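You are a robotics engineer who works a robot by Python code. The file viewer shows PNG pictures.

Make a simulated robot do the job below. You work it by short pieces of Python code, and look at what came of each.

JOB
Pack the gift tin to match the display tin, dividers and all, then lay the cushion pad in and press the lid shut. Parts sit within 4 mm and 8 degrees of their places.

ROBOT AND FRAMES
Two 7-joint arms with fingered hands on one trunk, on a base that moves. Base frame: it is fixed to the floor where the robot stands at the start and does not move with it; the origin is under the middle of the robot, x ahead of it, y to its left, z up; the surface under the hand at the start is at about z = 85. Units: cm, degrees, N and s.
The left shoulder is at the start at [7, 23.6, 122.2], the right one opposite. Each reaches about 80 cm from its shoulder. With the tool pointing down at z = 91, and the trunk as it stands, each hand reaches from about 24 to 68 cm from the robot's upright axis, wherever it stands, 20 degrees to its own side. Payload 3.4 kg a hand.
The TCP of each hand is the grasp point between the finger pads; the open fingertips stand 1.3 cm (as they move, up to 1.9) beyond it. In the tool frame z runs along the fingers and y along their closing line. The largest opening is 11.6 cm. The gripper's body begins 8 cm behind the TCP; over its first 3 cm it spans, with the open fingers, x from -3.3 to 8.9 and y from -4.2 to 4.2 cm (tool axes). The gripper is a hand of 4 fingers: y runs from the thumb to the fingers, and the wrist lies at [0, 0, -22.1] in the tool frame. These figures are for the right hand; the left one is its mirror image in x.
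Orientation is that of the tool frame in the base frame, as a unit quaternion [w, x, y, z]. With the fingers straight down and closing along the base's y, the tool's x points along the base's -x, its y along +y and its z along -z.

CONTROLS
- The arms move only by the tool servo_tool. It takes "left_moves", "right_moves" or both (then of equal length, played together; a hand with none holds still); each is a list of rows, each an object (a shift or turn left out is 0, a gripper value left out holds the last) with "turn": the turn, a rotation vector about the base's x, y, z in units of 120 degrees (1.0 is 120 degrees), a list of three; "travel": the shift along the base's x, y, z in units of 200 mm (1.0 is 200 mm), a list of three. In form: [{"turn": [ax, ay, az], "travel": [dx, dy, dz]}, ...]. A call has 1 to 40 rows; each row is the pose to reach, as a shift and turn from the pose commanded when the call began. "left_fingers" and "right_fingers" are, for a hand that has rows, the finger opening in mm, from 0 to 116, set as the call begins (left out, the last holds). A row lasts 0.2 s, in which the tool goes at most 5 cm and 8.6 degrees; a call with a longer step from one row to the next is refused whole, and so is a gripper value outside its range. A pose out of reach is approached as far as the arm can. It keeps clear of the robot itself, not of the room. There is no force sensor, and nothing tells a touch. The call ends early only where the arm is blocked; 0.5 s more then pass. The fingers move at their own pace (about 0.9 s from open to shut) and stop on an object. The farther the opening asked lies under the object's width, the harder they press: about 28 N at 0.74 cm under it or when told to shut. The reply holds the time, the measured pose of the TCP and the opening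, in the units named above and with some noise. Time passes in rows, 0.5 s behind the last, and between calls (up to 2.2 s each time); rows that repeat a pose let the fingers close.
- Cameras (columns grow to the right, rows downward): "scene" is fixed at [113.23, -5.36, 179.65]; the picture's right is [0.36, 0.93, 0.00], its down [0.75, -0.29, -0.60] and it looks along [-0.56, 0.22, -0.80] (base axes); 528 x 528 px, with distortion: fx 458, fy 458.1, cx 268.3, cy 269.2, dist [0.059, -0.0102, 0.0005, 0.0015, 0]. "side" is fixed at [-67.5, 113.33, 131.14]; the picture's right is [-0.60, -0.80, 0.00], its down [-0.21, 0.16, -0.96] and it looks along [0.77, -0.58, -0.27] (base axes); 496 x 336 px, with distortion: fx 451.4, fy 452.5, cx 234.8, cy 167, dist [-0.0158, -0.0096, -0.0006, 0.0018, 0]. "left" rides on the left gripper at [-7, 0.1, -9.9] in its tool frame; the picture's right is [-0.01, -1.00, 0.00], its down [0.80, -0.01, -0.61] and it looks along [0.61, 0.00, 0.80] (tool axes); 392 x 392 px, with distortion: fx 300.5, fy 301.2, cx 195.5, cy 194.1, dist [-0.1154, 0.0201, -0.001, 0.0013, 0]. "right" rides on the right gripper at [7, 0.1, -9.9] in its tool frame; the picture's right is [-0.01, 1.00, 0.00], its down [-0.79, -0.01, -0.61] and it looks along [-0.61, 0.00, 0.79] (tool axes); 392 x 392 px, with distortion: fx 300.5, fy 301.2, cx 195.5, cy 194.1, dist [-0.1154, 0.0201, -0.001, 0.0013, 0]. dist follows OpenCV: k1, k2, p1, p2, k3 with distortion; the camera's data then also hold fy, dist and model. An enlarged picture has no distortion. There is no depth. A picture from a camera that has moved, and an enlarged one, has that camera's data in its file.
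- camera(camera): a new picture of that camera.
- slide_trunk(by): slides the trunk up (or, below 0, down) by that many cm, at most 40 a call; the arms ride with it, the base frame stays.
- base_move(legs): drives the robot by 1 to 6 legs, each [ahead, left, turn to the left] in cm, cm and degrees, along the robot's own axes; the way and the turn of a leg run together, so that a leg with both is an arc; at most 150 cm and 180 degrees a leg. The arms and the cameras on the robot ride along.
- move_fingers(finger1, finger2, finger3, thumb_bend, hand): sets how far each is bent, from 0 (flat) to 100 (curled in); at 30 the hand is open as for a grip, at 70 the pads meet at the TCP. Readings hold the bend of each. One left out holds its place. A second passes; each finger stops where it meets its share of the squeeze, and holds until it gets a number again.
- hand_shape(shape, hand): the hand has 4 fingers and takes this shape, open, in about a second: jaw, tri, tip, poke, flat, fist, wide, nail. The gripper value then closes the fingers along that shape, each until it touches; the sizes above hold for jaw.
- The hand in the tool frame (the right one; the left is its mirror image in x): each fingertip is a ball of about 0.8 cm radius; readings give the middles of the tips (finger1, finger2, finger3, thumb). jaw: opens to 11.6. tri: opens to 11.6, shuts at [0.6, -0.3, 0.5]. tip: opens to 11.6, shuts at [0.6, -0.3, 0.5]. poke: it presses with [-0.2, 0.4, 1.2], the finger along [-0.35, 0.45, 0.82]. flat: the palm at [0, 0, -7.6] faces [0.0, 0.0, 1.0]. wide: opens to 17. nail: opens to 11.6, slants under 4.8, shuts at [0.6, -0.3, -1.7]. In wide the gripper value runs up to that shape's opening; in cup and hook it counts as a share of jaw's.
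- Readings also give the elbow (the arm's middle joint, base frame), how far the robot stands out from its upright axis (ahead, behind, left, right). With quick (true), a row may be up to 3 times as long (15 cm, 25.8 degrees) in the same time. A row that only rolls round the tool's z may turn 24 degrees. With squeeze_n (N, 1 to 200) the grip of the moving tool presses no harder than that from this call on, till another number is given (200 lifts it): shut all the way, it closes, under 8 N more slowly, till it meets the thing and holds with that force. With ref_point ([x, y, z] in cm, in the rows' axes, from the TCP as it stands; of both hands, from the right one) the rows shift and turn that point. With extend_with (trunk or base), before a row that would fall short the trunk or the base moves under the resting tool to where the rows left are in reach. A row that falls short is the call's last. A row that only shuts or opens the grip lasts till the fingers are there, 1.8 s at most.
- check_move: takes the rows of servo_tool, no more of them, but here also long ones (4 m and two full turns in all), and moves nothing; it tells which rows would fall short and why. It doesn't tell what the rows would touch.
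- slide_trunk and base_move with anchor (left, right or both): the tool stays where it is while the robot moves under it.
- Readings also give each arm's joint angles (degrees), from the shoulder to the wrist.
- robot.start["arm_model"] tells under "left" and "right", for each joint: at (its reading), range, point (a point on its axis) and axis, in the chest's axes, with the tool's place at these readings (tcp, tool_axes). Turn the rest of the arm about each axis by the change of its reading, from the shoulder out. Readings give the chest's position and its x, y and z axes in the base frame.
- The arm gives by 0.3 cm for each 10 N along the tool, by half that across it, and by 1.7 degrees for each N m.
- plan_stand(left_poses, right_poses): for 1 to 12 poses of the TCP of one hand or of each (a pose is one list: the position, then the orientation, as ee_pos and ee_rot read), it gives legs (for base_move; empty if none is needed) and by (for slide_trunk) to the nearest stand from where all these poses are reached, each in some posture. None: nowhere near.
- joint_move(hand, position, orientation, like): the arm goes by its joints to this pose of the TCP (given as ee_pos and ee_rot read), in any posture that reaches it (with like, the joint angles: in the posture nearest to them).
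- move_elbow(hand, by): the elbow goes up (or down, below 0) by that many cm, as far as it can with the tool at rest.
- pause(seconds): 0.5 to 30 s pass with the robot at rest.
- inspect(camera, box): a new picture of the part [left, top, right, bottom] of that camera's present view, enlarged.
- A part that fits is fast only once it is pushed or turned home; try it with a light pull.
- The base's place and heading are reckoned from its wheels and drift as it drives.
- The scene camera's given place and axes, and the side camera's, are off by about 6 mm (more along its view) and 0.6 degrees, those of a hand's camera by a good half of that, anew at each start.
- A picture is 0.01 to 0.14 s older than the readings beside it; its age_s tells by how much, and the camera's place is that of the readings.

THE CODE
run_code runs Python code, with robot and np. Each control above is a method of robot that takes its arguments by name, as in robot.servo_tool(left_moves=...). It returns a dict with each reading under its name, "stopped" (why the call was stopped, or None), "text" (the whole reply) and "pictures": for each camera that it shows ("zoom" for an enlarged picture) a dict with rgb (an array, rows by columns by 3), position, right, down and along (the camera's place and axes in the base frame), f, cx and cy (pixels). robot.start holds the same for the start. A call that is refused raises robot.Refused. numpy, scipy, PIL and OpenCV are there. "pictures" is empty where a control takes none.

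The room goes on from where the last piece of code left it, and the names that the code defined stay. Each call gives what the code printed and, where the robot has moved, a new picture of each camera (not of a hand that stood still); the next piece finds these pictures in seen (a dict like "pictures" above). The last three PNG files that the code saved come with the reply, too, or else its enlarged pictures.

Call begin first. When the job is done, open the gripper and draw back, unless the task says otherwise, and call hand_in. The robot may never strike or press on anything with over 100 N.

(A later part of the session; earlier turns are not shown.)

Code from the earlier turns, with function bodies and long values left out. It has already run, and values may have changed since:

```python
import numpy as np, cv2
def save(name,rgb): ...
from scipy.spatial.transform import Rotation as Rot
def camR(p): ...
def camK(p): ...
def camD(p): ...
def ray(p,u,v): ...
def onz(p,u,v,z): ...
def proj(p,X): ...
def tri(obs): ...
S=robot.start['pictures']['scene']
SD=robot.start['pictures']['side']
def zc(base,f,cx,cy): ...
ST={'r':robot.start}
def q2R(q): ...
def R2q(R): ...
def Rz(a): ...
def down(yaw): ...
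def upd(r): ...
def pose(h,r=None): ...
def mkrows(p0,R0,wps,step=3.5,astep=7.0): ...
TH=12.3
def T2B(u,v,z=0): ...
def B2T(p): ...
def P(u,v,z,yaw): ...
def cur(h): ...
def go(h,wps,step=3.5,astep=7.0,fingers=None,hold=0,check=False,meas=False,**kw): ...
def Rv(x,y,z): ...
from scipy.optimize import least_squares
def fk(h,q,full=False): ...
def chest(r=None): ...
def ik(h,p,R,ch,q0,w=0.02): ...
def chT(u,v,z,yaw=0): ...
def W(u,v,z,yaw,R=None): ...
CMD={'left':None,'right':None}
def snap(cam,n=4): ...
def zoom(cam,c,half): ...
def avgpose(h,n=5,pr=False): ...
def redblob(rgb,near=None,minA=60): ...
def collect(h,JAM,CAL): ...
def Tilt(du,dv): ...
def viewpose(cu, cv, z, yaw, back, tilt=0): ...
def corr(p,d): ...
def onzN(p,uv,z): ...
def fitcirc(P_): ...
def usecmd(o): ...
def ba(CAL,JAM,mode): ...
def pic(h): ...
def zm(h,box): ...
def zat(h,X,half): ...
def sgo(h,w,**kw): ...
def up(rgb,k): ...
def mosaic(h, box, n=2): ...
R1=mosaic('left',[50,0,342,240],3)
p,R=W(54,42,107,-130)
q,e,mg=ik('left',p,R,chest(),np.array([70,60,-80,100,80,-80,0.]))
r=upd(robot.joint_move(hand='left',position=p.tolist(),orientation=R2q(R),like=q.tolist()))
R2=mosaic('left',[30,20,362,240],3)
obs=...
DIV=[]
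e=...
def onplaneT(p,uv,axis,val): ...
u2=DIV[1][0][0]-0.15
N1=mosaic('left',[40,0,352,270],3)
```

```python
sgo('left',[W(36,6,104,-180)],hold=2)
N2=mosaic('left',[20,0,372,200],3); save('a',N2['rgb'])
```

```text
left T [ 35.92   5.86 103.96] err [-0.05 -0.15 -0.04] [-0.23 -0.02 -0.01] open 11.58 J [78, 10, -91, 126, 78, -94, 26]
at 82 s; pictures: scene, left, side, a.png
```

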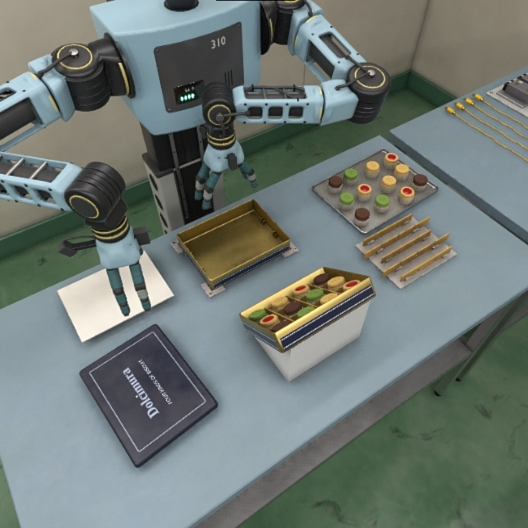

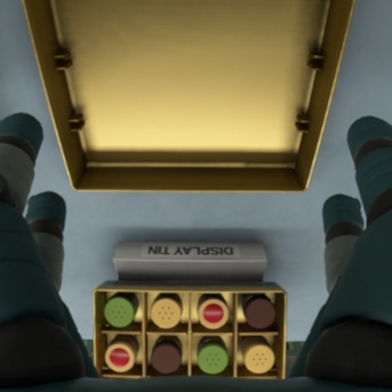

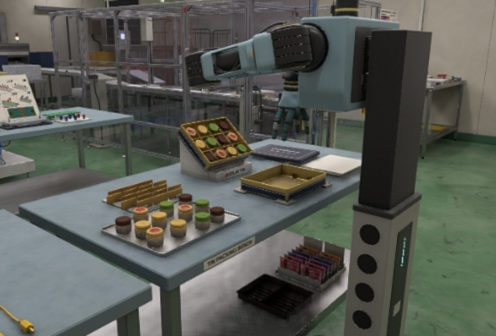

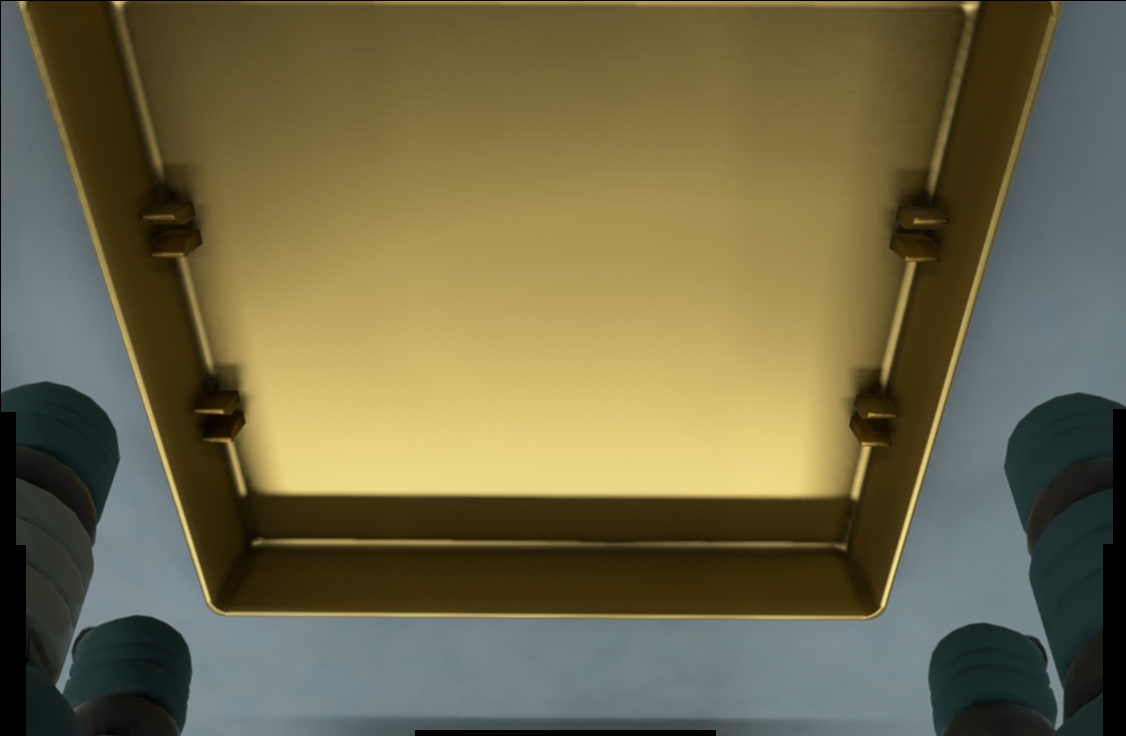

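```python
from scipy.ndimage import map_coordinates, gaussian_filter
def edgepts(p,a,b,feat,n=25,rng=12,sign=0):
    a=np.array(a,float);b=np.array(b,float); t=(b-a)/np.linalg.norm(b-a); nn=np.array([-t[1],t[0]]); out=[]
    s=np.arange(-rng,rng+.01,0.25)
    for k in np.linspace(0,1,n):
        c=a+(b-a)*k; pr=np.mean([map_coordinates(feat,[(c[1]+j*t[1]+s*nn[1]),(c[0]+j*t[0]+s*nn[0])],order=1,mode='nearest') for j in (-2,-1,0,1,2)],0)
        g=np.gradient(gaussian_filter(pr,3)); g=abs(g) if sign==0 else g*sign
        out.append(c+nn*s[np.argmax(g)])
    return np.array(out)
def gold(p): a=p['rgb'].astype(float); return np.clip((a[...,0]-a[...,2])/(a[...,0]+a[...,2]+1),-0.1,0.1)
E=[(N1,'u+',edgepts(N1,(118,110),(288,820),gold(N1))),(N1,'u-',edgepts(N1,(1072,125),(893,700),gold(N1))),(N1,'v+',edgepts(N1,(330,901),(820,904),gold(N1))),
   (N2,'v-',edgepts(N2,(28,40),(198,580),gold(N2))),(N2,'v+',edgepts(N2,(1054,40),(895,580),gold(N2))),(N2,'u+',edgepts(N2,(240,616),(850,620),gold(N2)))]
def B2Tn(X): c,s=np.cos(np.radians(TH)),np.sin(np.radians(TH)); return np.c_[X[:,0]*c+X[:,1]*s,-X[:,0]*s+X[:,1]*c,X[:,2]]
def rectres(x,E):
    res=[]
    for p,side,pts in E:
        X=B2Tn(onzN(p,pts,x[5]))[:,:2]-x[:2]; a=np.radians(x[2]); lu=X@[np.cos(a),np.sin(a)]; lv=X@[-np.sin(a),np.cos(a)]
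        res.append({'u+':lu-x[3]/2,'u-':-lu-x[3]/2,'v+':lv-x[4]/2,'v-':-lv-x[4]/2}[side])
    return np.concatenate(res)
s=least_squares(rectres,[39,6,0,17.8,23.6,89.5],args=(E,),loss='soft_l1',f_scale=0.03); print(s.x,np.std(s.fun)); print(s.fun.reshape(6,-1)[:,[0,12,24]])
for z in [89.3,89.6,89.9]:
    s2=least_squares(lambda x:rectres(np.r_[x,z],E),[39,6,0,17.8,23.6]); print(z,s2.x,np.std(s2.fun))
for a,b in [((759,102),(176,217)),((704,102),(178,255)),((477,102),(221,412)),((426,102),(225,440)),((673,840),(946,221)),((643,840),(938,260)),((505,840),(897,416)),((476,840),(890,445))]:
    X,e=tri([(N1,*a),(N2,*b)]); print(B2T(X),e)
X,e=tri([(N1,343,806),(N2,846,546)]); print('floor corner',B2T(X),e)
```

```text
[38.2   5.39  0.55 18.47 24.27 89.04] 0.04959362781108849
[[-0.08 -0.08 -0.09]
 [-0.02 -0.    0.04]
 [ 0.01 -0.03 -0.06]
 [-0.01  0.    0.  ]
 [ 0.01  0.02  0.01]
 [ 0.08  0.09  0.07]]
89.3 [38.19  5.35  0.53 18.2  23.92] 0.06841532302434555
89.6 [38.17  5.31  0.53 17.88 23.51] 0.12750931670262844
89.9 [38.15  5.26  0.53 17.57 23.11] 0.19362092948730114
[34.78 -5.48 86.47] [0.12, 0.12]
[35.88 -5.55 86.64] [0.0, 0.0]
[40.76 -5.43 86.71] [0.07, 0.07]
[41.77 -5.45 86.81] [0.01, 0.01]
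[34.54 17.04 86.56] [0.09, 0.09]
[35.62 17.13 86.51] [0.1, 0.1]
[40.56 17.14 86.59] [0.09, 0.09]
[41.61 17.16 86.6 ] [0.1, 0.1]
floor corner [46.68 17.17 84.99] [0.13, 0.13]
at 82 s; pictures: none, as the robot has not moved
```

```python
sgo('left',[W(42,24,100,-120),W(42,26,98,-49)],fingers=10,hold=2)
ims=[]
def shot(cam,X,half):
    base={'side':SD,'scene':S}[cam]
    return zoom(cam,proj(base,X)[0],half)
def info(h): r=ST['r']; print(r[h+'_shape'],r[h+'_opening'],r[h+'_bend'],r[h+'_fingertips'])
def sq(z): 
    a=z['rgb']; return cv2.resize(a,(int(a.shape[1]*400/a.shape[0]),400),interpolation=cv2.INTER_CUBIC)
X=pose('left')[0]+[0,0,5]
ims.append(sq(shot('side',X,30))); info('left'); c1=pic('left')['rgb']
go('left',cur('left'),fingers=42,hold=4); ims.append(sq(shot('side',X,30))); info('left'); c2=pic('left')['rgb']
save('a',np.hstack(ims)); ims=[]
sgo('left',[W(42,26,98,-139)],fingers=10,hold=2)
ims.append(sq(shot('side',X,30))); ims.append(sq(shot('scene',X,45))); save('b',np.hstack(ims)); save('c',np.hstack([c1,c2]))
```

```text
left T [41.99 26.07 97.8 ] err [-0.03  0.07 -0.2 ] [-0.07  0.14  0.23] open 0.95 J [64, 61, -88, 140, 66, -86, 121]
jaw 0.95 [67.0, 67.0, 66.0, 67.0] [[-1.93, 1.25, 0.49], [1.88, 1.34, 0.5], [1.86, -1.29, 0.5], [-1.84, -1.3, 0.46]]
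left T [42.   26.04 97.84] err [-0.01  0.04 -0.16] [ 0.07  0.22 -0.02] open 4.11 J [64, 61, -88, 140, 66, -86, 121]
jaw 4.11 [56.0, 56.0, 55.0, 56.0] [[-1.9, 2.88, 0.6], [1.85, 2.85, 0.52], [1.97, -2.81, 0.52], [-1.84, -2.88, 0.56]]
left T [42.06 25.94 98.03] err [ 0.07 -0.05  0.03] [-0.05  0.1  -0.07] open 0.97 J [70, 61, -94, 140, 67, -84, 32]
at 91 s; pictures: scene, left, side, a.png, b.png, c.png
```

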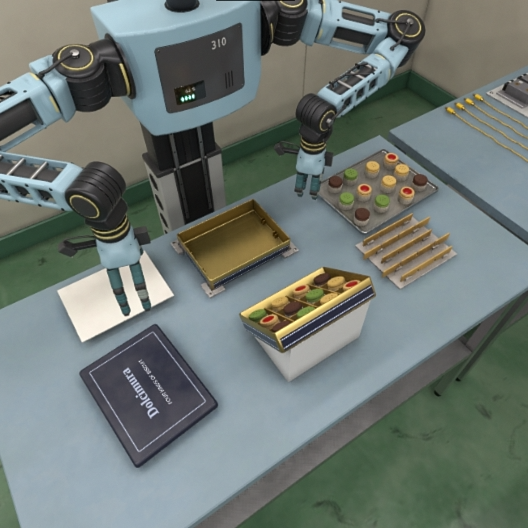

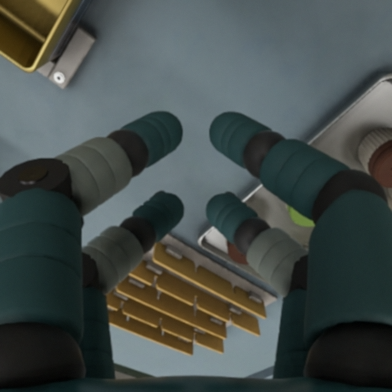

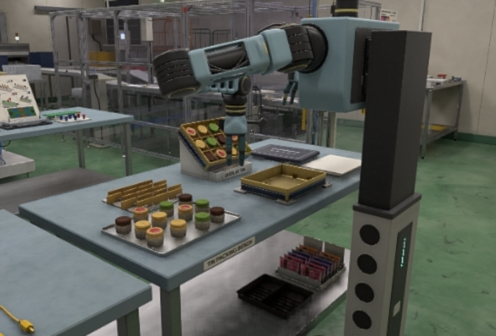

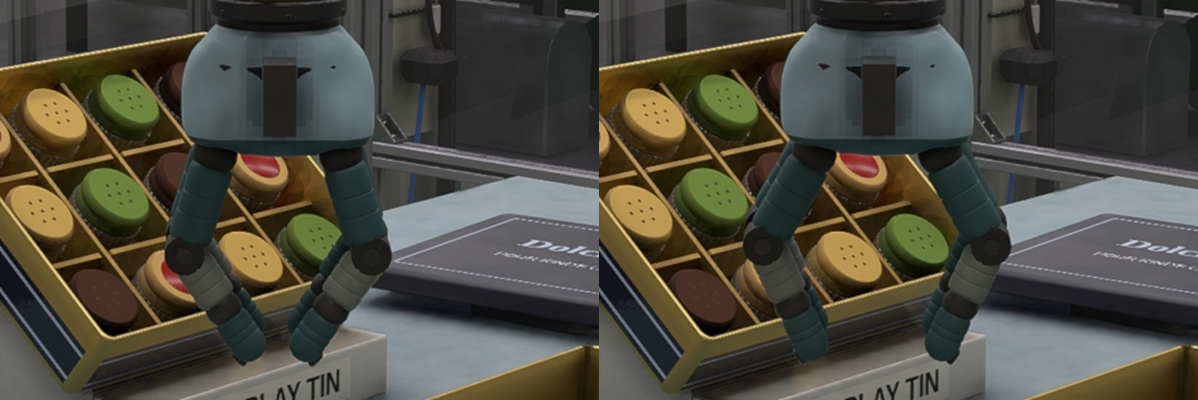

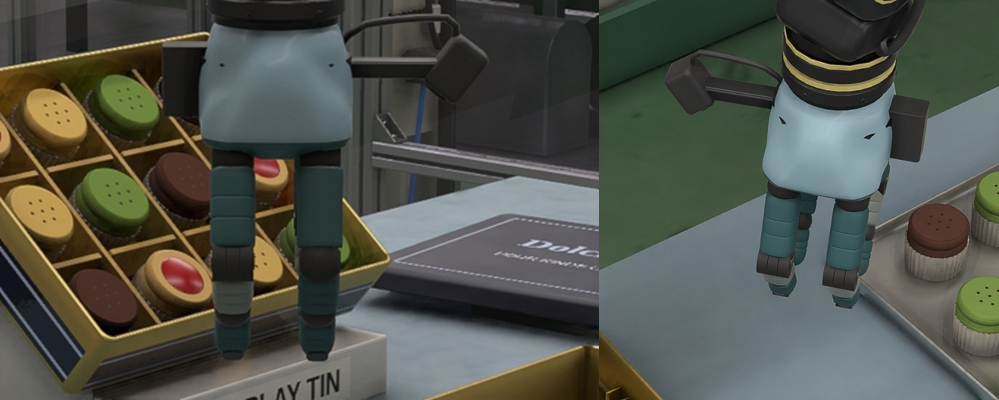

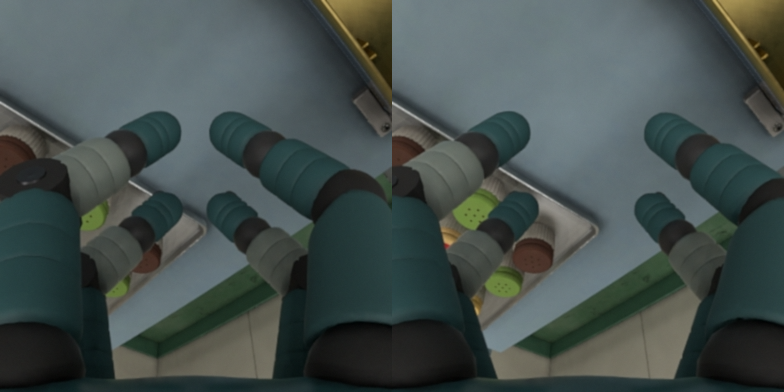

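```python
rows=[[],[],[]]
for shp in ['tip','tri']:
    upd(robot.hand_shape(shape=shp,hand='left')); info('left')
    for o in [60,40,10]:
        go('left',cur('left'),fingers=o,hold=4); info('left')
        if o==40: rows[0].append(sq(shot('side',X,30))[:,130:470]); rows[2].append(pic('left')['rgb'])
    sgo('left',[W(42,26,98,-49)],fingers=40,hold=2); rows[1].append(sq(shot('side',X,30))[:,130:470])
    if shp=='tip': sgo('left',[W(42,26,98,-139)],hold=1)
save('a',np.hstack([rows[0][0],rows[1][0],rows[0][1],rows[1][1]])); save('b',np.hstack(rows[2]))
```

```text
tip 11.52 [31.0, 31.0, 32.0, 29.0] [[-1.93, 6.47, 0.49], [1.83, 6.4, 0.52], [1.91, -6.36, 0.49], [-1.96, -6.45, 0.45]]
left T [42.06 25.94 98.04] err [ 0.07 -0.04  0.04] [-0.05  0.1   0.04] open 5.9 J [70, 61, -94, 140, 67, -84, 32]
tip 5.9 [50.0, 50.0, 49.0, 49.0] [[-1.97, 3.79, 0.48], [1.86, 3.74, 0.41], [1.85, -3.75, 0.5], [-1.93, -3.78, 0.4]]
left T [42.06 25.94 98.04] err [ 0.07 -0.04  0.04] [-0.05  0.1   0.04] open 4.04 J [70, 61, -94, 140, 67, -84, 32]
tip 4.04 [56.0, 56.0, 56.0, 56.0] [[-1.9, 2.79, 0.5], [1.94, 2.84, 0.46], [1.89, -2.77, 0.51], [-1.95, -2.81, 0.55]]
left T [42.06 25.94 98.04] err [ 0.07 -0.04  0.04] [-0.05  0.1   0.04] open 0.99 J [70, 61, -94, 140, 67, -84, 32]
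tip 0.99 [67.0, 67.0, 67.0, 67.0] [[-1.89, 1.19, 0.46], [1.81, 1.24, 0.47], [1.96, -1.27, 0.44], [-1.86, -1.2, 0.5]]
left T [42.07 25.9  98.04] err [ 0.09 -0.08  0.04] [ 0.04  0.11 -0.02] open 3.94 J [63, 61, -87, 140, 66, -87, 121]
left T [42.02 25.94 98.01] err [ 0.03 -0.05  0.01] [ 0.    0.   -0.07] open 3.94 J [71, 61, -95, 140, 67, -83, 32]
tri 11.6 [31.0, 31.0, 31.0, 27.0] [[-1.83, 6.57, 0.62], [1.89, 6.51, 0.44], [1.89, -6.49, 0.57], [-1.87, -6.48, 0.44]]
left T [42.03 25.93 97.99] err [ 0.04 -0.06 -0.01] [-0.05 -0.15  0.19] open 5.92 J [70, 61, -95, 140, 67, -83, 32]
tri 5.92 [50.0, 50.0, 50.0, 49.0] [[-1.88, 3.76, 0.5], [1.9, 3.78, 0.51], [1.93, -3.81, 0.35], [-1.89, -3.79, 0.44]]
left T [42.03 25.93 97.99] err [ 0.04 -0.06 -0.01] [-0.05 -0.15  0.19] open 3.94 J [70, 61, -95, 140, 67, -83, 32]
tri 3.94 [56.0, 56.0, 56.0, 56.0] [[-1.85, 2.77, 0.43], [1.87, 2.8, 0.5], [1.82, -2.8, 0.53], [-1.91, -2.76, 0.5]]
left T [42.03 25.93 97.99] err [ 0.04 -0.06 -0.01] [-0.05 -0.15  0.19] open 0.98 J [70, 61, -95, 140, 67, -83, 32]
tri 0.98 [67.0, 67.0, 67.0, 67.0] [[-1.92, 1.29, 0.4], [1.89, 1.3, 0.43], [1.94, -1.21, 0.46], [-1.9, -1.26, 0.49]]
left T [42.07 25.86 98.17] err [ 0.09 -0.12  0.17] [-0.07  0.14  0.08] open 3.94 J [62, 61, -86, 140, 65, -87, 121]
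at 115 s; pictures: scene, left, side, a.png, b.png
```

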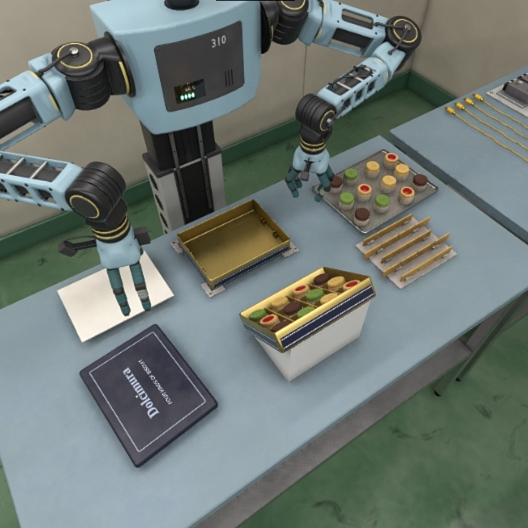

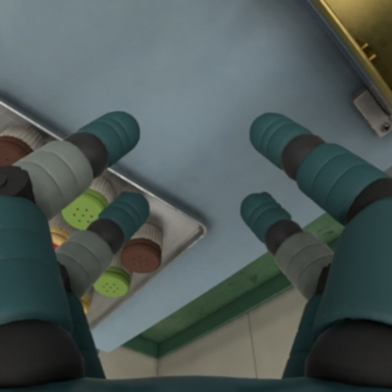

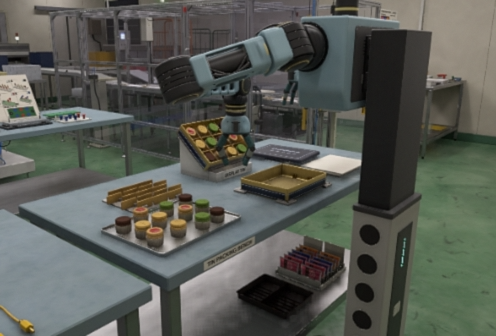

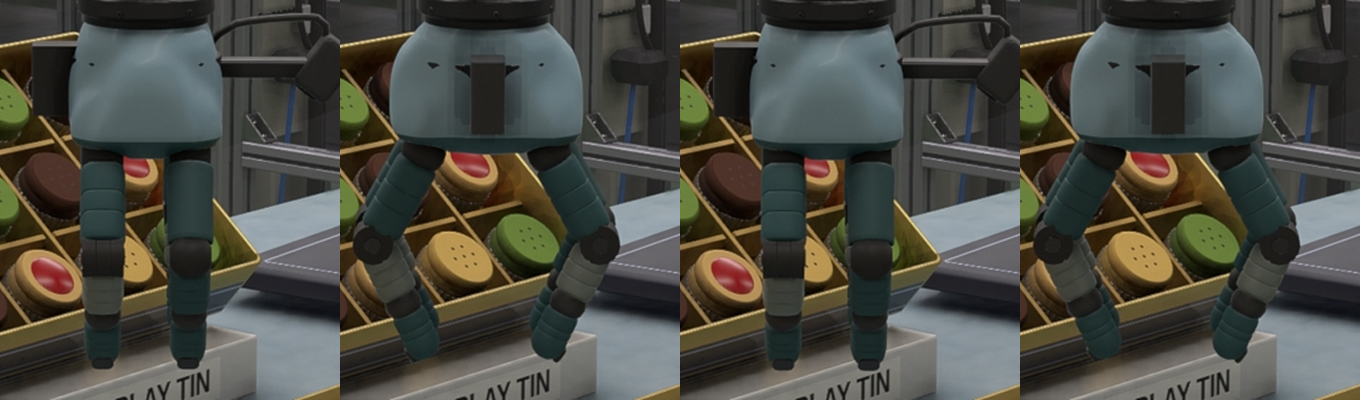

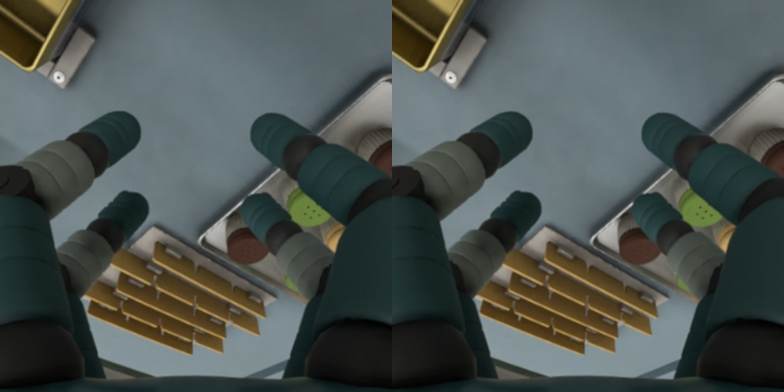

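```python
upd(robot.hand_shape(shape='jaw',hand='left'))
sgo('left',[W(38.2,22,94,-90)],fingers=30,hold=2)
V1=mosaic('left',[0,0,392,130],3) if False else None
def strip(h,box,n):
    x0,y0,x1,y1=box; return [zm(h,[x0+(x1-x0)*i/n,y0,x0+(x1-x0)*(i+1)/n,y1]) for i in range(n)]
def ortho(p,u0,u1,v0,v1,z,res=0.02):
    us=np.arange(u1,u0,-res); vs=np.arange(v1,v0,-res)   # rows: u falling, columns: v falling (as the robot sees it)
    U,V=np.meshgrid(us,vs,indexing='ij'); c,s=np.cos(np.radians(TH)),np.sin(np.radians(TH))
    X=np.stack([U*c-V*s,U*s+V*c,np.full_like(U,z)],-1).reshape(-1,3)
    Xc=(X-p['position'])@camR(p).T; x=Xc[:,0]/Xc[:,2]; y=Xc[:,1]/Xc[:,2]; D=camD(p); r2=x*x+y*y; k=1+D[0]*r2+D[1]*r2*r2
    xd=x*k+2*D[2]*x*y+D[3]*(r2+2*x*x); yd=y*k+D[2]*(r2+2*y*y)+2*D[3]*x*y; K=camK(p)
    return cv2.remap(p['rgb'],(K[0,0]*xd+K[0,2]).reshape(U.shape).astype(np.float32),(K[1,1]*yd+K[1,2]).reshape(U.shape).astype(np.float32),cv2.INTER_LINEAR)
def grid(im,u1,v1,res=0.02,st=1.0):
    im=im.copy(); H,Wd=im.shape[:2]
    for u in np.arange(np.floor(u1/st)*st,u1-H*res,-st):
        y=int(round((u1-u)/res)); im[y,::4]=(0,255,255); cv2.putText(im,'%g'%round(u,2),(2,y-2),0,0.4,(255,255,255),1)
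    for v in np.arange(np.floor(v1/st)*st,v1-Wd*res,-st):
        x=int(round((v1-v)/res)); im[::4,x]=(0,255,255); cv2.putText(im,'%g'%round(v,2),(x+2,12),0,0.4,(255,255,255),1)
    return im
V1=mosaic('left',[20,0,372,120],3); 
sgo('left',[W(38.2,-1,94,-90)],hold=2)
V2=mosaic('left',[20,0,372,120],3)
sgo('left',[W(38.2,12,94,-90)],hold=2)
V3=mosaic('left',[20,100,372,330],3)
save('a',np.vstack([V1['rgb'][:,:1100],V2['rgb'][:,:1100]])); save('b',V3['rgb']); print(V1['rgb'].shape,V2['rgb'].shape)
```

```text
left T [38.14 21.82 94.08] err [-0.02 -0.19  0.08] [-0.09  0.07  0.2 ] open 3.02 J [60, 51, -98, 140, 55, -85, 92]
left T [37.83 -1.42 94.18] err [-0.28 -0.49  0.18] [-0.09  0.07  0.2 ] open 3.06 J [58, -2, -94, 102, 59, -94, 104]
left T [38.25 11.89 93.83] err [ 0.07 -0.09 -0.17] [-0.09  0.07  0.2 ] open 3.06 J [61, 27, -96, 127, 57, -90, 102]
(540, 1117, 3) (540, 1117, 3)
at 122 s; pictures: scene, left, side, a.png, b.png
```

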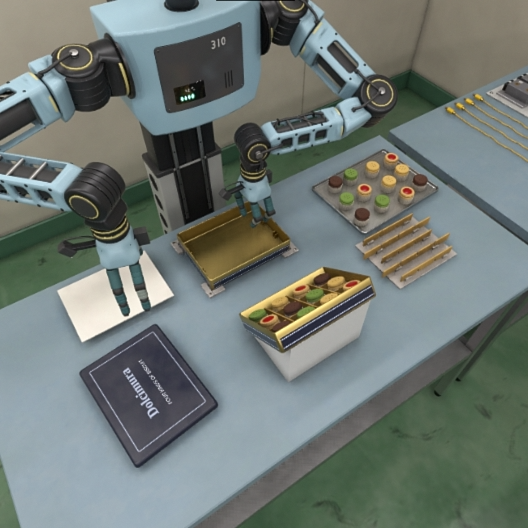

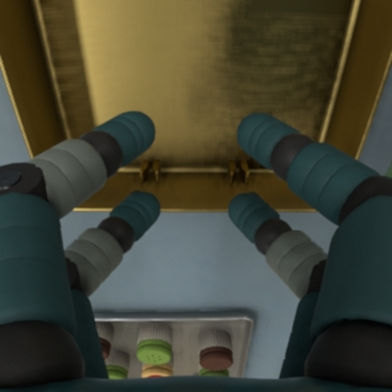

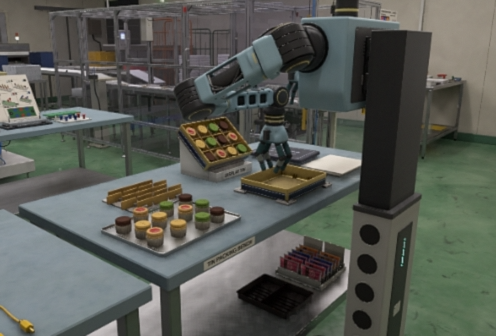

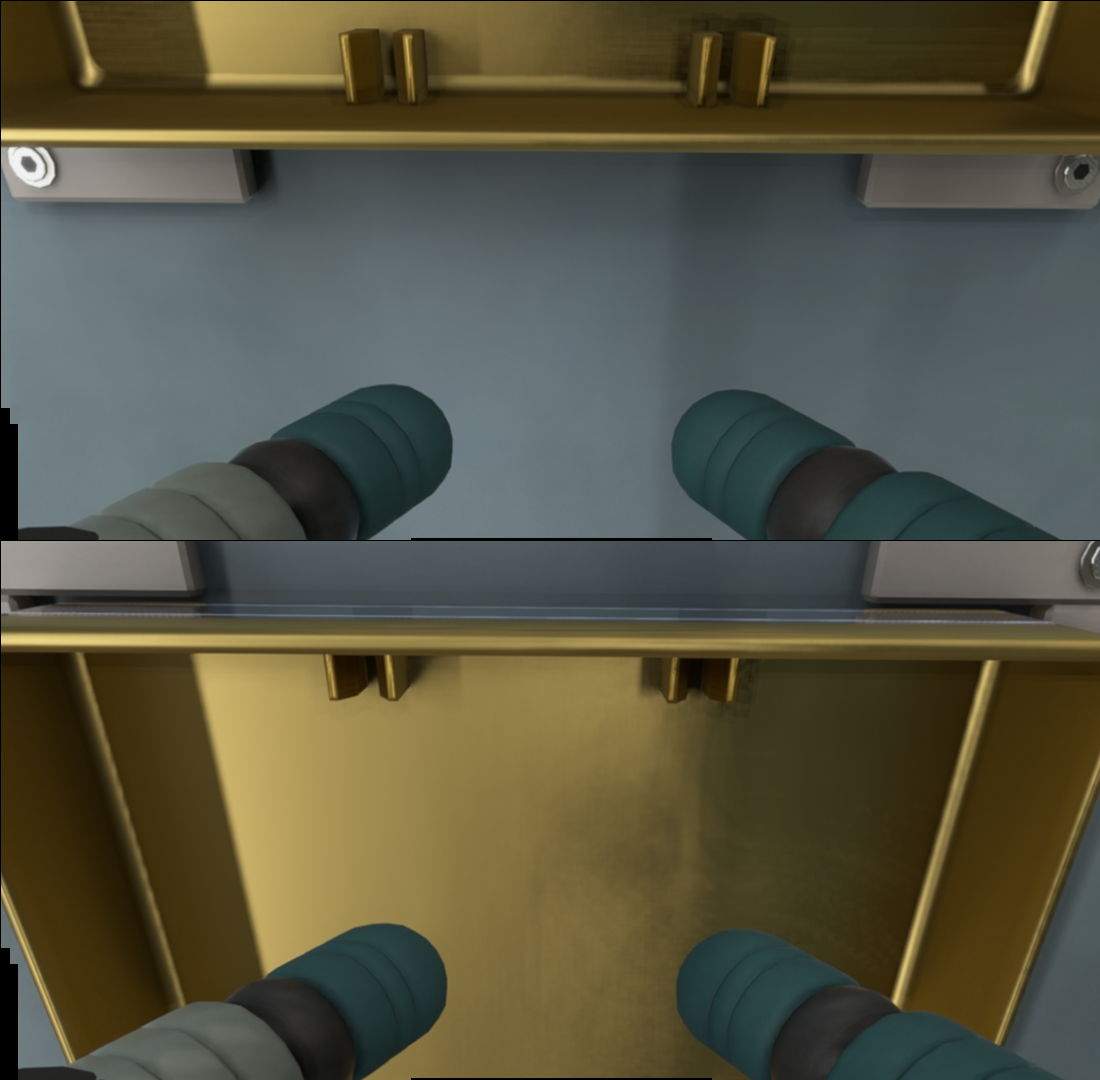

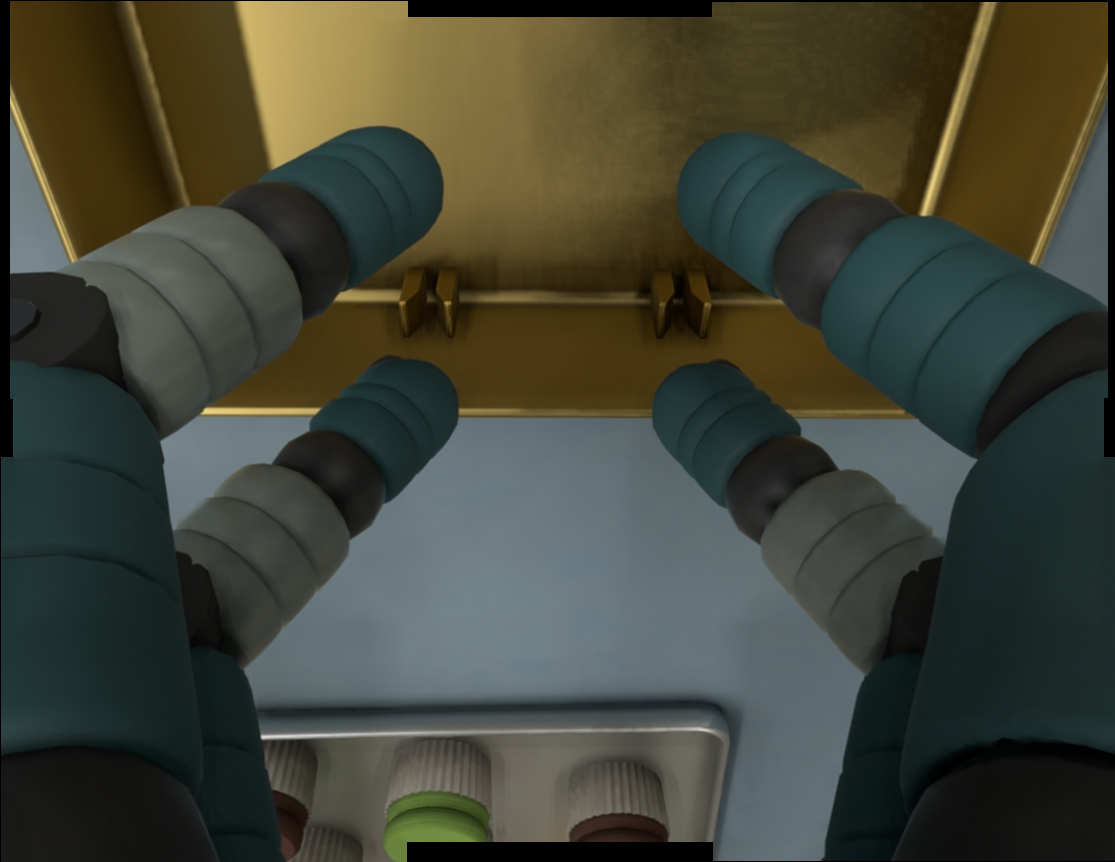

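```python
def Tz(p,uv,z): return B2T(onz(p,*uv,z))
for nm,p,a,b in [('V1 outer',V1,(300,149),(820,153)),('V3 outer',V3,(480,416),(640,417)),('N1 outer',N1,(330,901),(820,904))]:
    pts=edgepts(p,a,b,gold(p))
    for z in [89.3,89.5]:
        X=B2Tn(onzN(p,pts,z)); k=np.polyfit(X[:,0]-38.2,X[:,1],1); print(nm,z,'v',k[1].round(3),'ang',np.degrees(k[0]).round(2))
for z in [89.3,89.5]: print('V1 inner',Tz(V1,(560,131),z),'V2 inner',Tz(V2,(560,657-540),z),'V2 outer',Tz(V2,(560,633-540),z),'N1 inner',Tz(N1,(590,57),z))
for a,b,c in [((351,103),(404,337),(476,840)),((412,103),(449,337),(505,840)),((706,105),(660,339),(643,840)),((763,106),(705,339),(673,840))]:
    X,e=tri([(V1,*a),(V3,*b)]); X2,e2=tri([(V1,*a),(N1,*c)]); print(B2T(X),e,B2T(X2),e2)
for uv in [(334,698-540),(392,699-540),(671,701-540),(732,702-540)]: print('near',Tz(V2,uv,86.9))
for uv in [(759,102),(704,102),(477,102),(426,102)]: print('nearN1',Tz(N1,uv,86.9))
X,e=tri([(V1,88,76),(N1,343,806)]); print('floor',B2T(X),e)
```

```text
V1 outer 89.3 v 17.218 ang 0.61
V1 outer 89.5 v 17.188 ang 0.61
V3 outer 89.3 v 17.242 ang 0.68
V3 outer 89.5 v 17.068 ang 0.68
N1 outer 89.3 v 17.201 ang 0.74
N1 outer 89.5 v 16.964 ang 0.74
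V1 inner [38.   16.95 89.3 ] V2 inner [37.92 -6.42 89.3 ] V2 outer [37.93 -6.72 89.3 ] N1 inner [38.4  -6.48 89.3 ]
V1 inner [38.   16.92 89.5 ] V2 inner [37.92 -6.45 89.5 ] V2 outer [37.93 -6.74 89.5 ] N1 inner [38.41 -6.49 89.5 ]
[41.49 16.92 86.87] [0.0, 0.0] [41.52 16.94 86.72] [0.01, 0.01]
[40.46 16.9  86.88] [0.02, 0.02] [40.49 16.92 86.72] [0.01, 0.01]
[35.55 16.84 86.92] [0.03, 0.03] [35.55 16.86 86.68] [0.01, 0.01]
[34.54 16.84 86.88] [0.07, 0.07] [34.53 16.86 86.64] [0.04, 0.04]
near [41.82 -5.46 86.9 ]
near [40.82 -5.46 86.9 ]
near [35.98 -5.52 86.9 ]
near [34.92 -5.52 86.9 ]
nearN1 [34.75 -5.6  86.9 ]
nearN1 [35.91 -5.57 86.9 ]
nearN1 [40.69 -5.48 86.9 ]
nearN1 [41.76 -5.46 86.9 ]
floor [46.49 16.76 85.29] [0.02, 0.02]
at 122 s; pictures: none, as the robot has not moved
```

```python
TIN=dict(u=38.17,v=5.25,a=0.65,rim=89.3,floor=85.25)
def tinP(du,dv):
    a=np.radians(TIN['a']); return TIN['u']+du*np.cos(a)-dv*np.sin(a), TIN['v']+du*np.sin(a)+dv*np.cos(a)
def rel(h,dT=(0,0,0),rv=None,n=1,hold=1,fingers=None,pr=False,**kw):
    p0,R0=cur(h); d=T2B(*dT); R=R0 if rv is None else Rot.from_rotvec(np.radians(T2B(*rv)))*R0
    rows=[{'travel':[float(x) for x in d*i/n/20],'turn':[float(x) for x in np.degrees((R*R0.inv()).as_rotvec())*i/n/120]} for i in range(1,n+1)]
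    rows+=[rows[-1]]*hold; a={h+'_moves':rows}
    if fingers is not None: a[h+'_fingers']=fingers
    r=upd(robot.servo_tool(**a,**kw)); CMD[h]=(p0+d,R)
    if r.get('stopped') or 'out of reach' in r['text']: CMD[h]=None; print(r['text'])
    if pr: print(h,'T',B2T(pose(h)[0]),'meas-cmd',B2T(pose(h)[0]-p0-d),np.degrees((pose(h)[1]*R.inv()).as_rotvec()),'open',r[h+'_opening'])
    return r
def perr(h,w):
    p,R=pose(h); return B2T(p-w[0]),B2T(np.degrees((R*w[1].inv()).as_rotvec()))
def fine(h,w,tol=0.05,atol=0.25,it=4,pr=True):
    for i in range(it):
        e,ea=perr(h,w)
        if abs(e).max()<tol and abs(ea).max()<atol: break
        assert np.linalg.norm(e)<1.5
        rel(h,-e*0.9,-ea*0.8 if abs(ea).max()>atol*0.7 else None,hold=2)
    e,ea=perr(h,w)
    if pr: print('fine',i,e,ea)
sgo('left',[W(42,20,98,-90),W(52,36,98,-90),W(60.44,42.48,91.5,-89.4)],fingers=10,hold=2)
w=W(60.44,42.48,91.5,-89.4)
for i in range(3):
    upd(robot.pause(seconds=0.5)); print(perr('left',w))
for i in range(3): fine('left',w,it=1)
G1=mosaic('left',[96,0,296,380],3); save('a',G1['rgb'])
```

```text
left T [60.3  42.55 91.44] err [-0.15  0.04 -0.06] [ 0.02 -0.16  0.01] open 1.09 J [66, 61, -88, 91, 78, -71, 32]
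(array([-0.14,  0.06, -0.07]), array([-0.02, -0.16,  0.01]))
(array([-0.14,  0.06, -0.06]), array([-0.02, -0.16,  0.01]))
(array([-0.14,  0.06, -0.06]), array([-0.02, -0.16,  0.01]))
fine 0 [0.08 0.09 0.02] [-0.02 -0.16  0.01]
fine 0 [-0.   -0.05 -0.14] [-0.02 -0.16  0.01]
fine 0 [ 0.11 -0.1   0.12] [-0.02 -0.16  0.01]
at 130 s; pictures: scene, left, side, a.png
```

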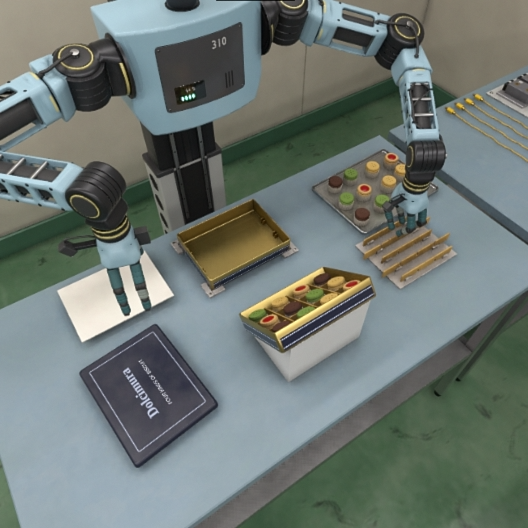

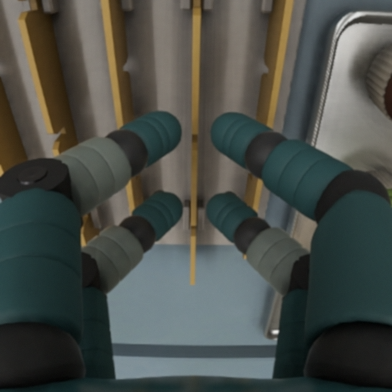

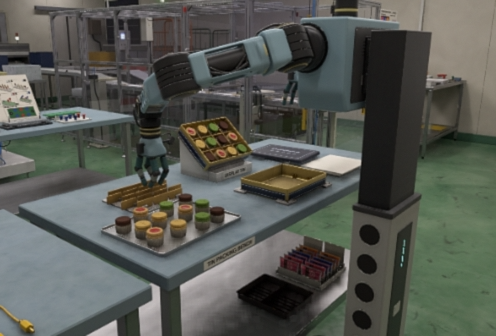

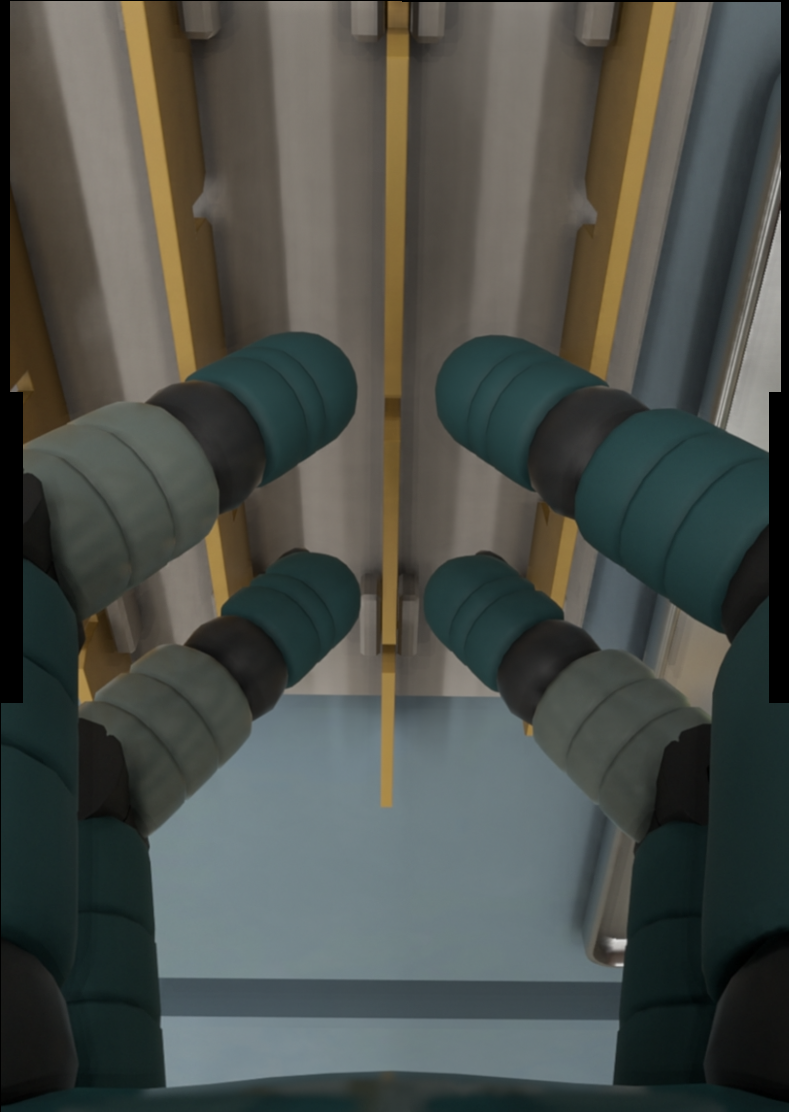

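```python
def gray(a): return cv2.cvtColor(np.asarray(a,np.uint8),cv2.COLOR_RGB2GRAY).astype(np.float32)
box=[160,0,230,70]
z0=zm('left',box); p00=B2T(cur('left')[0])
def shift(z):
    wm=np.eye(2,3,dtype=np.float32); _,wm=cv2.findTransformECC(gray(z0['rgb']),gray(z['rgb']),wm,cv2.MOTION_TRANSLATION,(3,100,1e-6),None,5)
    a=Tz(z0,(196,100),86.5); b=Tz(z0,(196+wm[0,2],100+wm[1,2]),86.5); return (a-b)[:2]
for d in [(0,0,0),(0,0,0),(0,0,0),(0.05,0.05,0),(0.05,0.05,0),(0.1,0.1,0),(-0.1,-0.1,0),(-0.1,-0.1,0),(-0.1,-0.1,0),(0.1,0.1,0)]:
    rel('left',d,hold=2); z=zm('left',box)
    print('cmd',B2T(cur('left')[0])-p00,'meas',B2T(pose('left')[0])-p00,'img',shift(z),ST['r']['chest position'][2])
```

```text
cmd [0. 0. 0.] meas [ 0.04 -0.01 -0.05] img [-0.01  0.  ] 130.21
cmd [0. 0. 0.] meas [ 0.04 -0.01 -0.05] img [-0.01  0.  ] 130.21
cmd [0. 0. 0.] meas [ 0.04 -0.01 -0.05] img [-0.01  0.  ] 130.21
cmd [0.05 0.05 0.  ] meas [ 0.1   0.16 -0.05] img [0.08 0.15] 130.21
cmd [0.1 0.1 0. ] meas [ 0.1   0.15 -0.06] img [0.08 0.14] 130.21
cmd [0.2 0.2 0. ] meas [0.22 0.3  0.05] img [0.18 0.33] 130.21
cmd [0.1 0.1 0. ] meas [ 0.28  0.16 -0.05] img [0.15 0.15] 130.21
cmd [0. 0. 0.] meas [-0.01  0.05  0.02] img [-0.02  0.09] 130.21
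cmd [-0.1 -0.1  0. ] meas [-0.09 -0.09  0.11] img [-0.12 -0.03] 130.21
cmd [0. 0. 0.] meas [ 0.07 -0.03  0.19] img [0.06 0.04] 130.21
at 138 s; pictures: scene, side, 327_zoom.png, 329_zoom.png, 331_zoom.png
```

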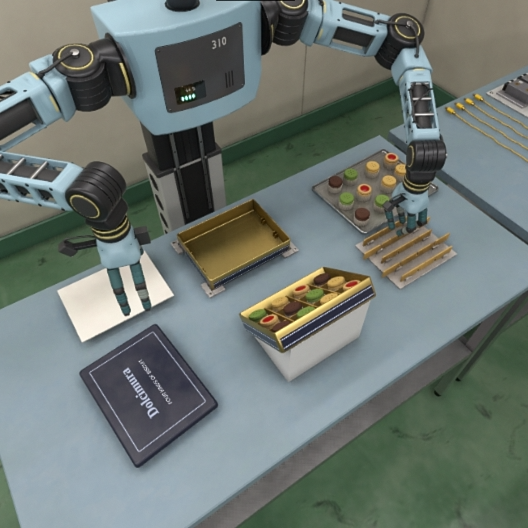

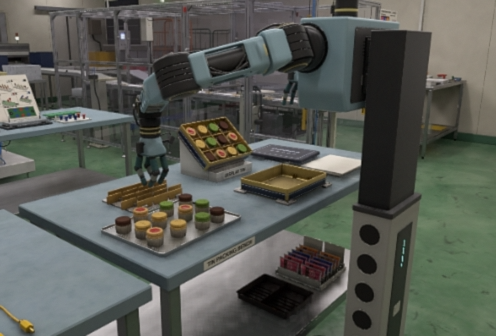

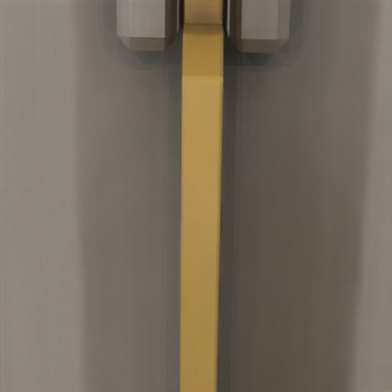

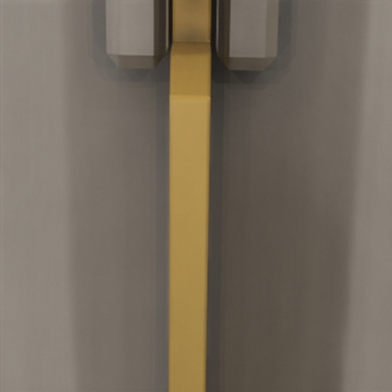

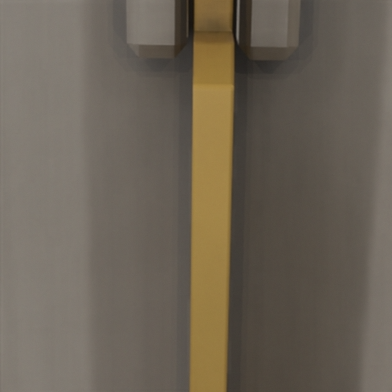

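```python
def fine(h,w,tol=0.08,atol=0.3,it=5,pr=True,ztol=None):
    tl=np.array([tol,tol,ztol or tol*1.5])
    for i in range(it):
        e,ea=perr(h,w)
        if (abs(e)<tl).all() and abs(ea).max()<atol: break
        assert np.linalg.norm(e)<1.5
        rel(h,-e*(0.6 if abs(e).max()<0.2 else 0.85),-ea*0.7 if abs(ea).max()>atol*0.8 else None,hold=1)
    e,ea=perr(h,w)
    if pr: print('fine',i,e,ea)
rel('left',(0,0,-3.0),n=3); fine('left',W(60.44,42.48,88.5,-89.4))
rel('left',(0,0,-0.9),n=2,pr=True); fine('left',W(60.44,42.48,87.6,-89.4))
pg=pose('left')
rel('left',fingers=0,hold=4,squeeze_n=12,pr=True); info('left')
GP=pose('left')
rel('left',(0,0,1.5),n=3,pr=True); info('left')
G2=mosaic('left',[116,0,276,380],3); save('a',G2['rgb'])
z=shot('scene',pose('left')[0],55); save('b',z['rgb'])
```

```text
fine 2 [0.06 0.01 0.05] [-0.02 -0.16  0.01]
left T [60.41 42.36 87.65] meas-cmd [-0.04 -0.05  0.06] [ 0.09 -0.07  0.01] open 1.09
fine 2 [ 0.03  0.04 -0.06] [-0.02 -0.16  0.01]
left T [60.44 42.54 87.58] meas-cmd [ 0.06  0.09 -0.08] [ 0.02 -0.16  0.08] open 0.0
jaw 0.0 [71.0, 70.0, 71.0, 72.0] [[-1.9, 0.72, 0.57], [1.86, 0.72, 0.48], [1.92, -0.71, 0.41], [-1.97, -0.75, 0.39]]
left T [60.27 42.35 88.98] meas-cmd [-0.11 -0.1  -0.18] [ 0.02 -0.16  0.01] open 0.07
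jaw 0.07 [71.0, 70.0, 71.0, 73.0] [[-1.9, 0.72, 0.57], [1.86, 0.72, 0.48], [1.92, -0.71, 0.41], [-1.97, -0.75, 0.39]]
at 144 s; pictures: scene, left, side, a.png, b.png
```

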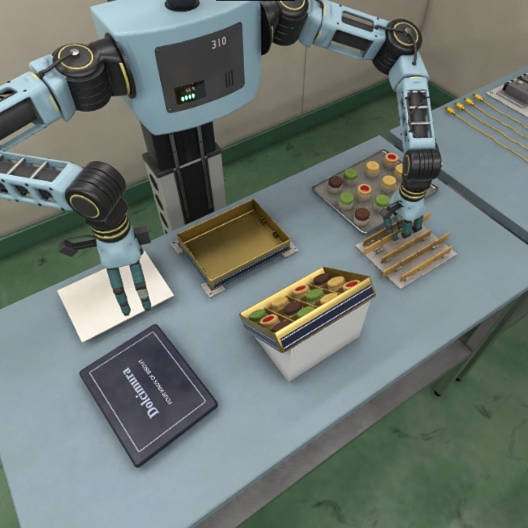

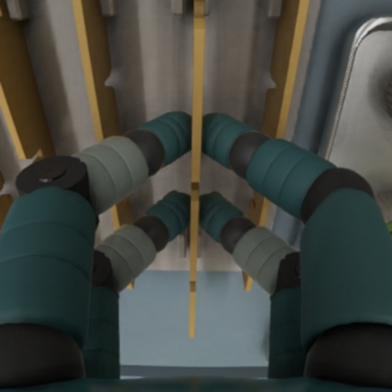

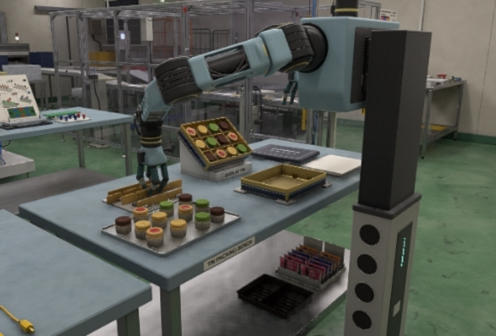

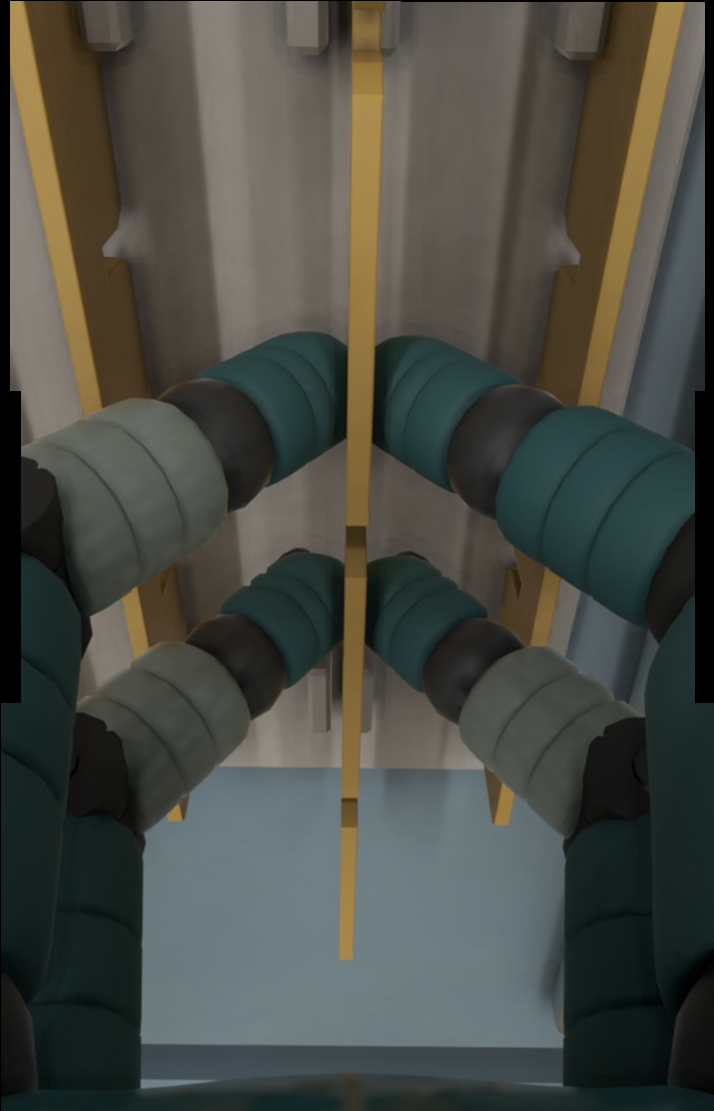

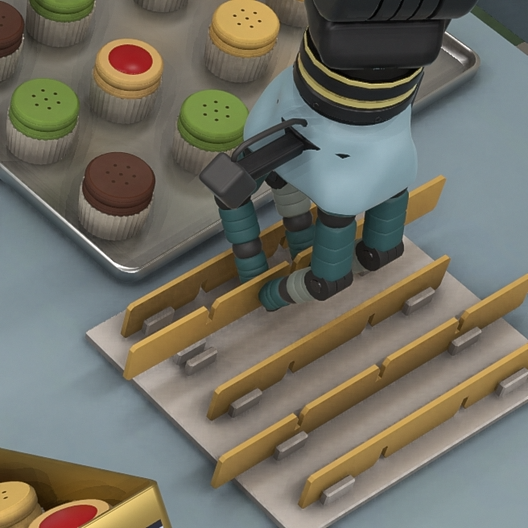

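```python
def inhand(p,tp,pts,xs):
    def model(x):
        R=Rot.from_euler('zy',x[3:5],degrees=True)
        return np.array([x[:3]+R.apply([s,0,0]) for s in xs])
    f=lambda x:(proj(p,tp[0]+tp[1].apply(model(x)))-np.array(pts)).ravel()
    s=least_squares(f,[0,0,-0.4,0,0.]); print('in hand: top centre',s.x[:3],'yaw,pitch',s.x[3:],'res',s.fun); return s.x
ih=inhand(G2,pose('left'),[(368,95),(357,525),(350,798),(346,959)],[-5.93+.4,-0.4,5.93-.4,11.27])
rel('left',(0,0,6),n=3)
u,v=tinP(-2.96,0)
sgo('left',[W(52,34,97,-89.4),W(42,18,97,-89.4),W(u,v,94,-89.35)],step=3,hold=2)
G3=mosaic('left',[116,0,276,380],3); save('a',G3['rgb'])
z=shot('scene',pose('left')[0]+[0,0,-3],60); save('b',z['rgb'])
```

```text
in hand: top centre [ 0.19 -0.16 -0.22] yaw,pitch [0.27 0.75] res [-0.02 -0.05  0.01  0.26  0.06 -0.43 -0.06  0.22]
left T [35.02  5.18 94.35] err [-0.18 -0.08  0.35] [ 0.02 -0.16  0.03] open 0.07 J [58, 10, -97, 119, 57, -95, 110]
at 149 s; pictures: scene, left, side, a.png, b.png
```

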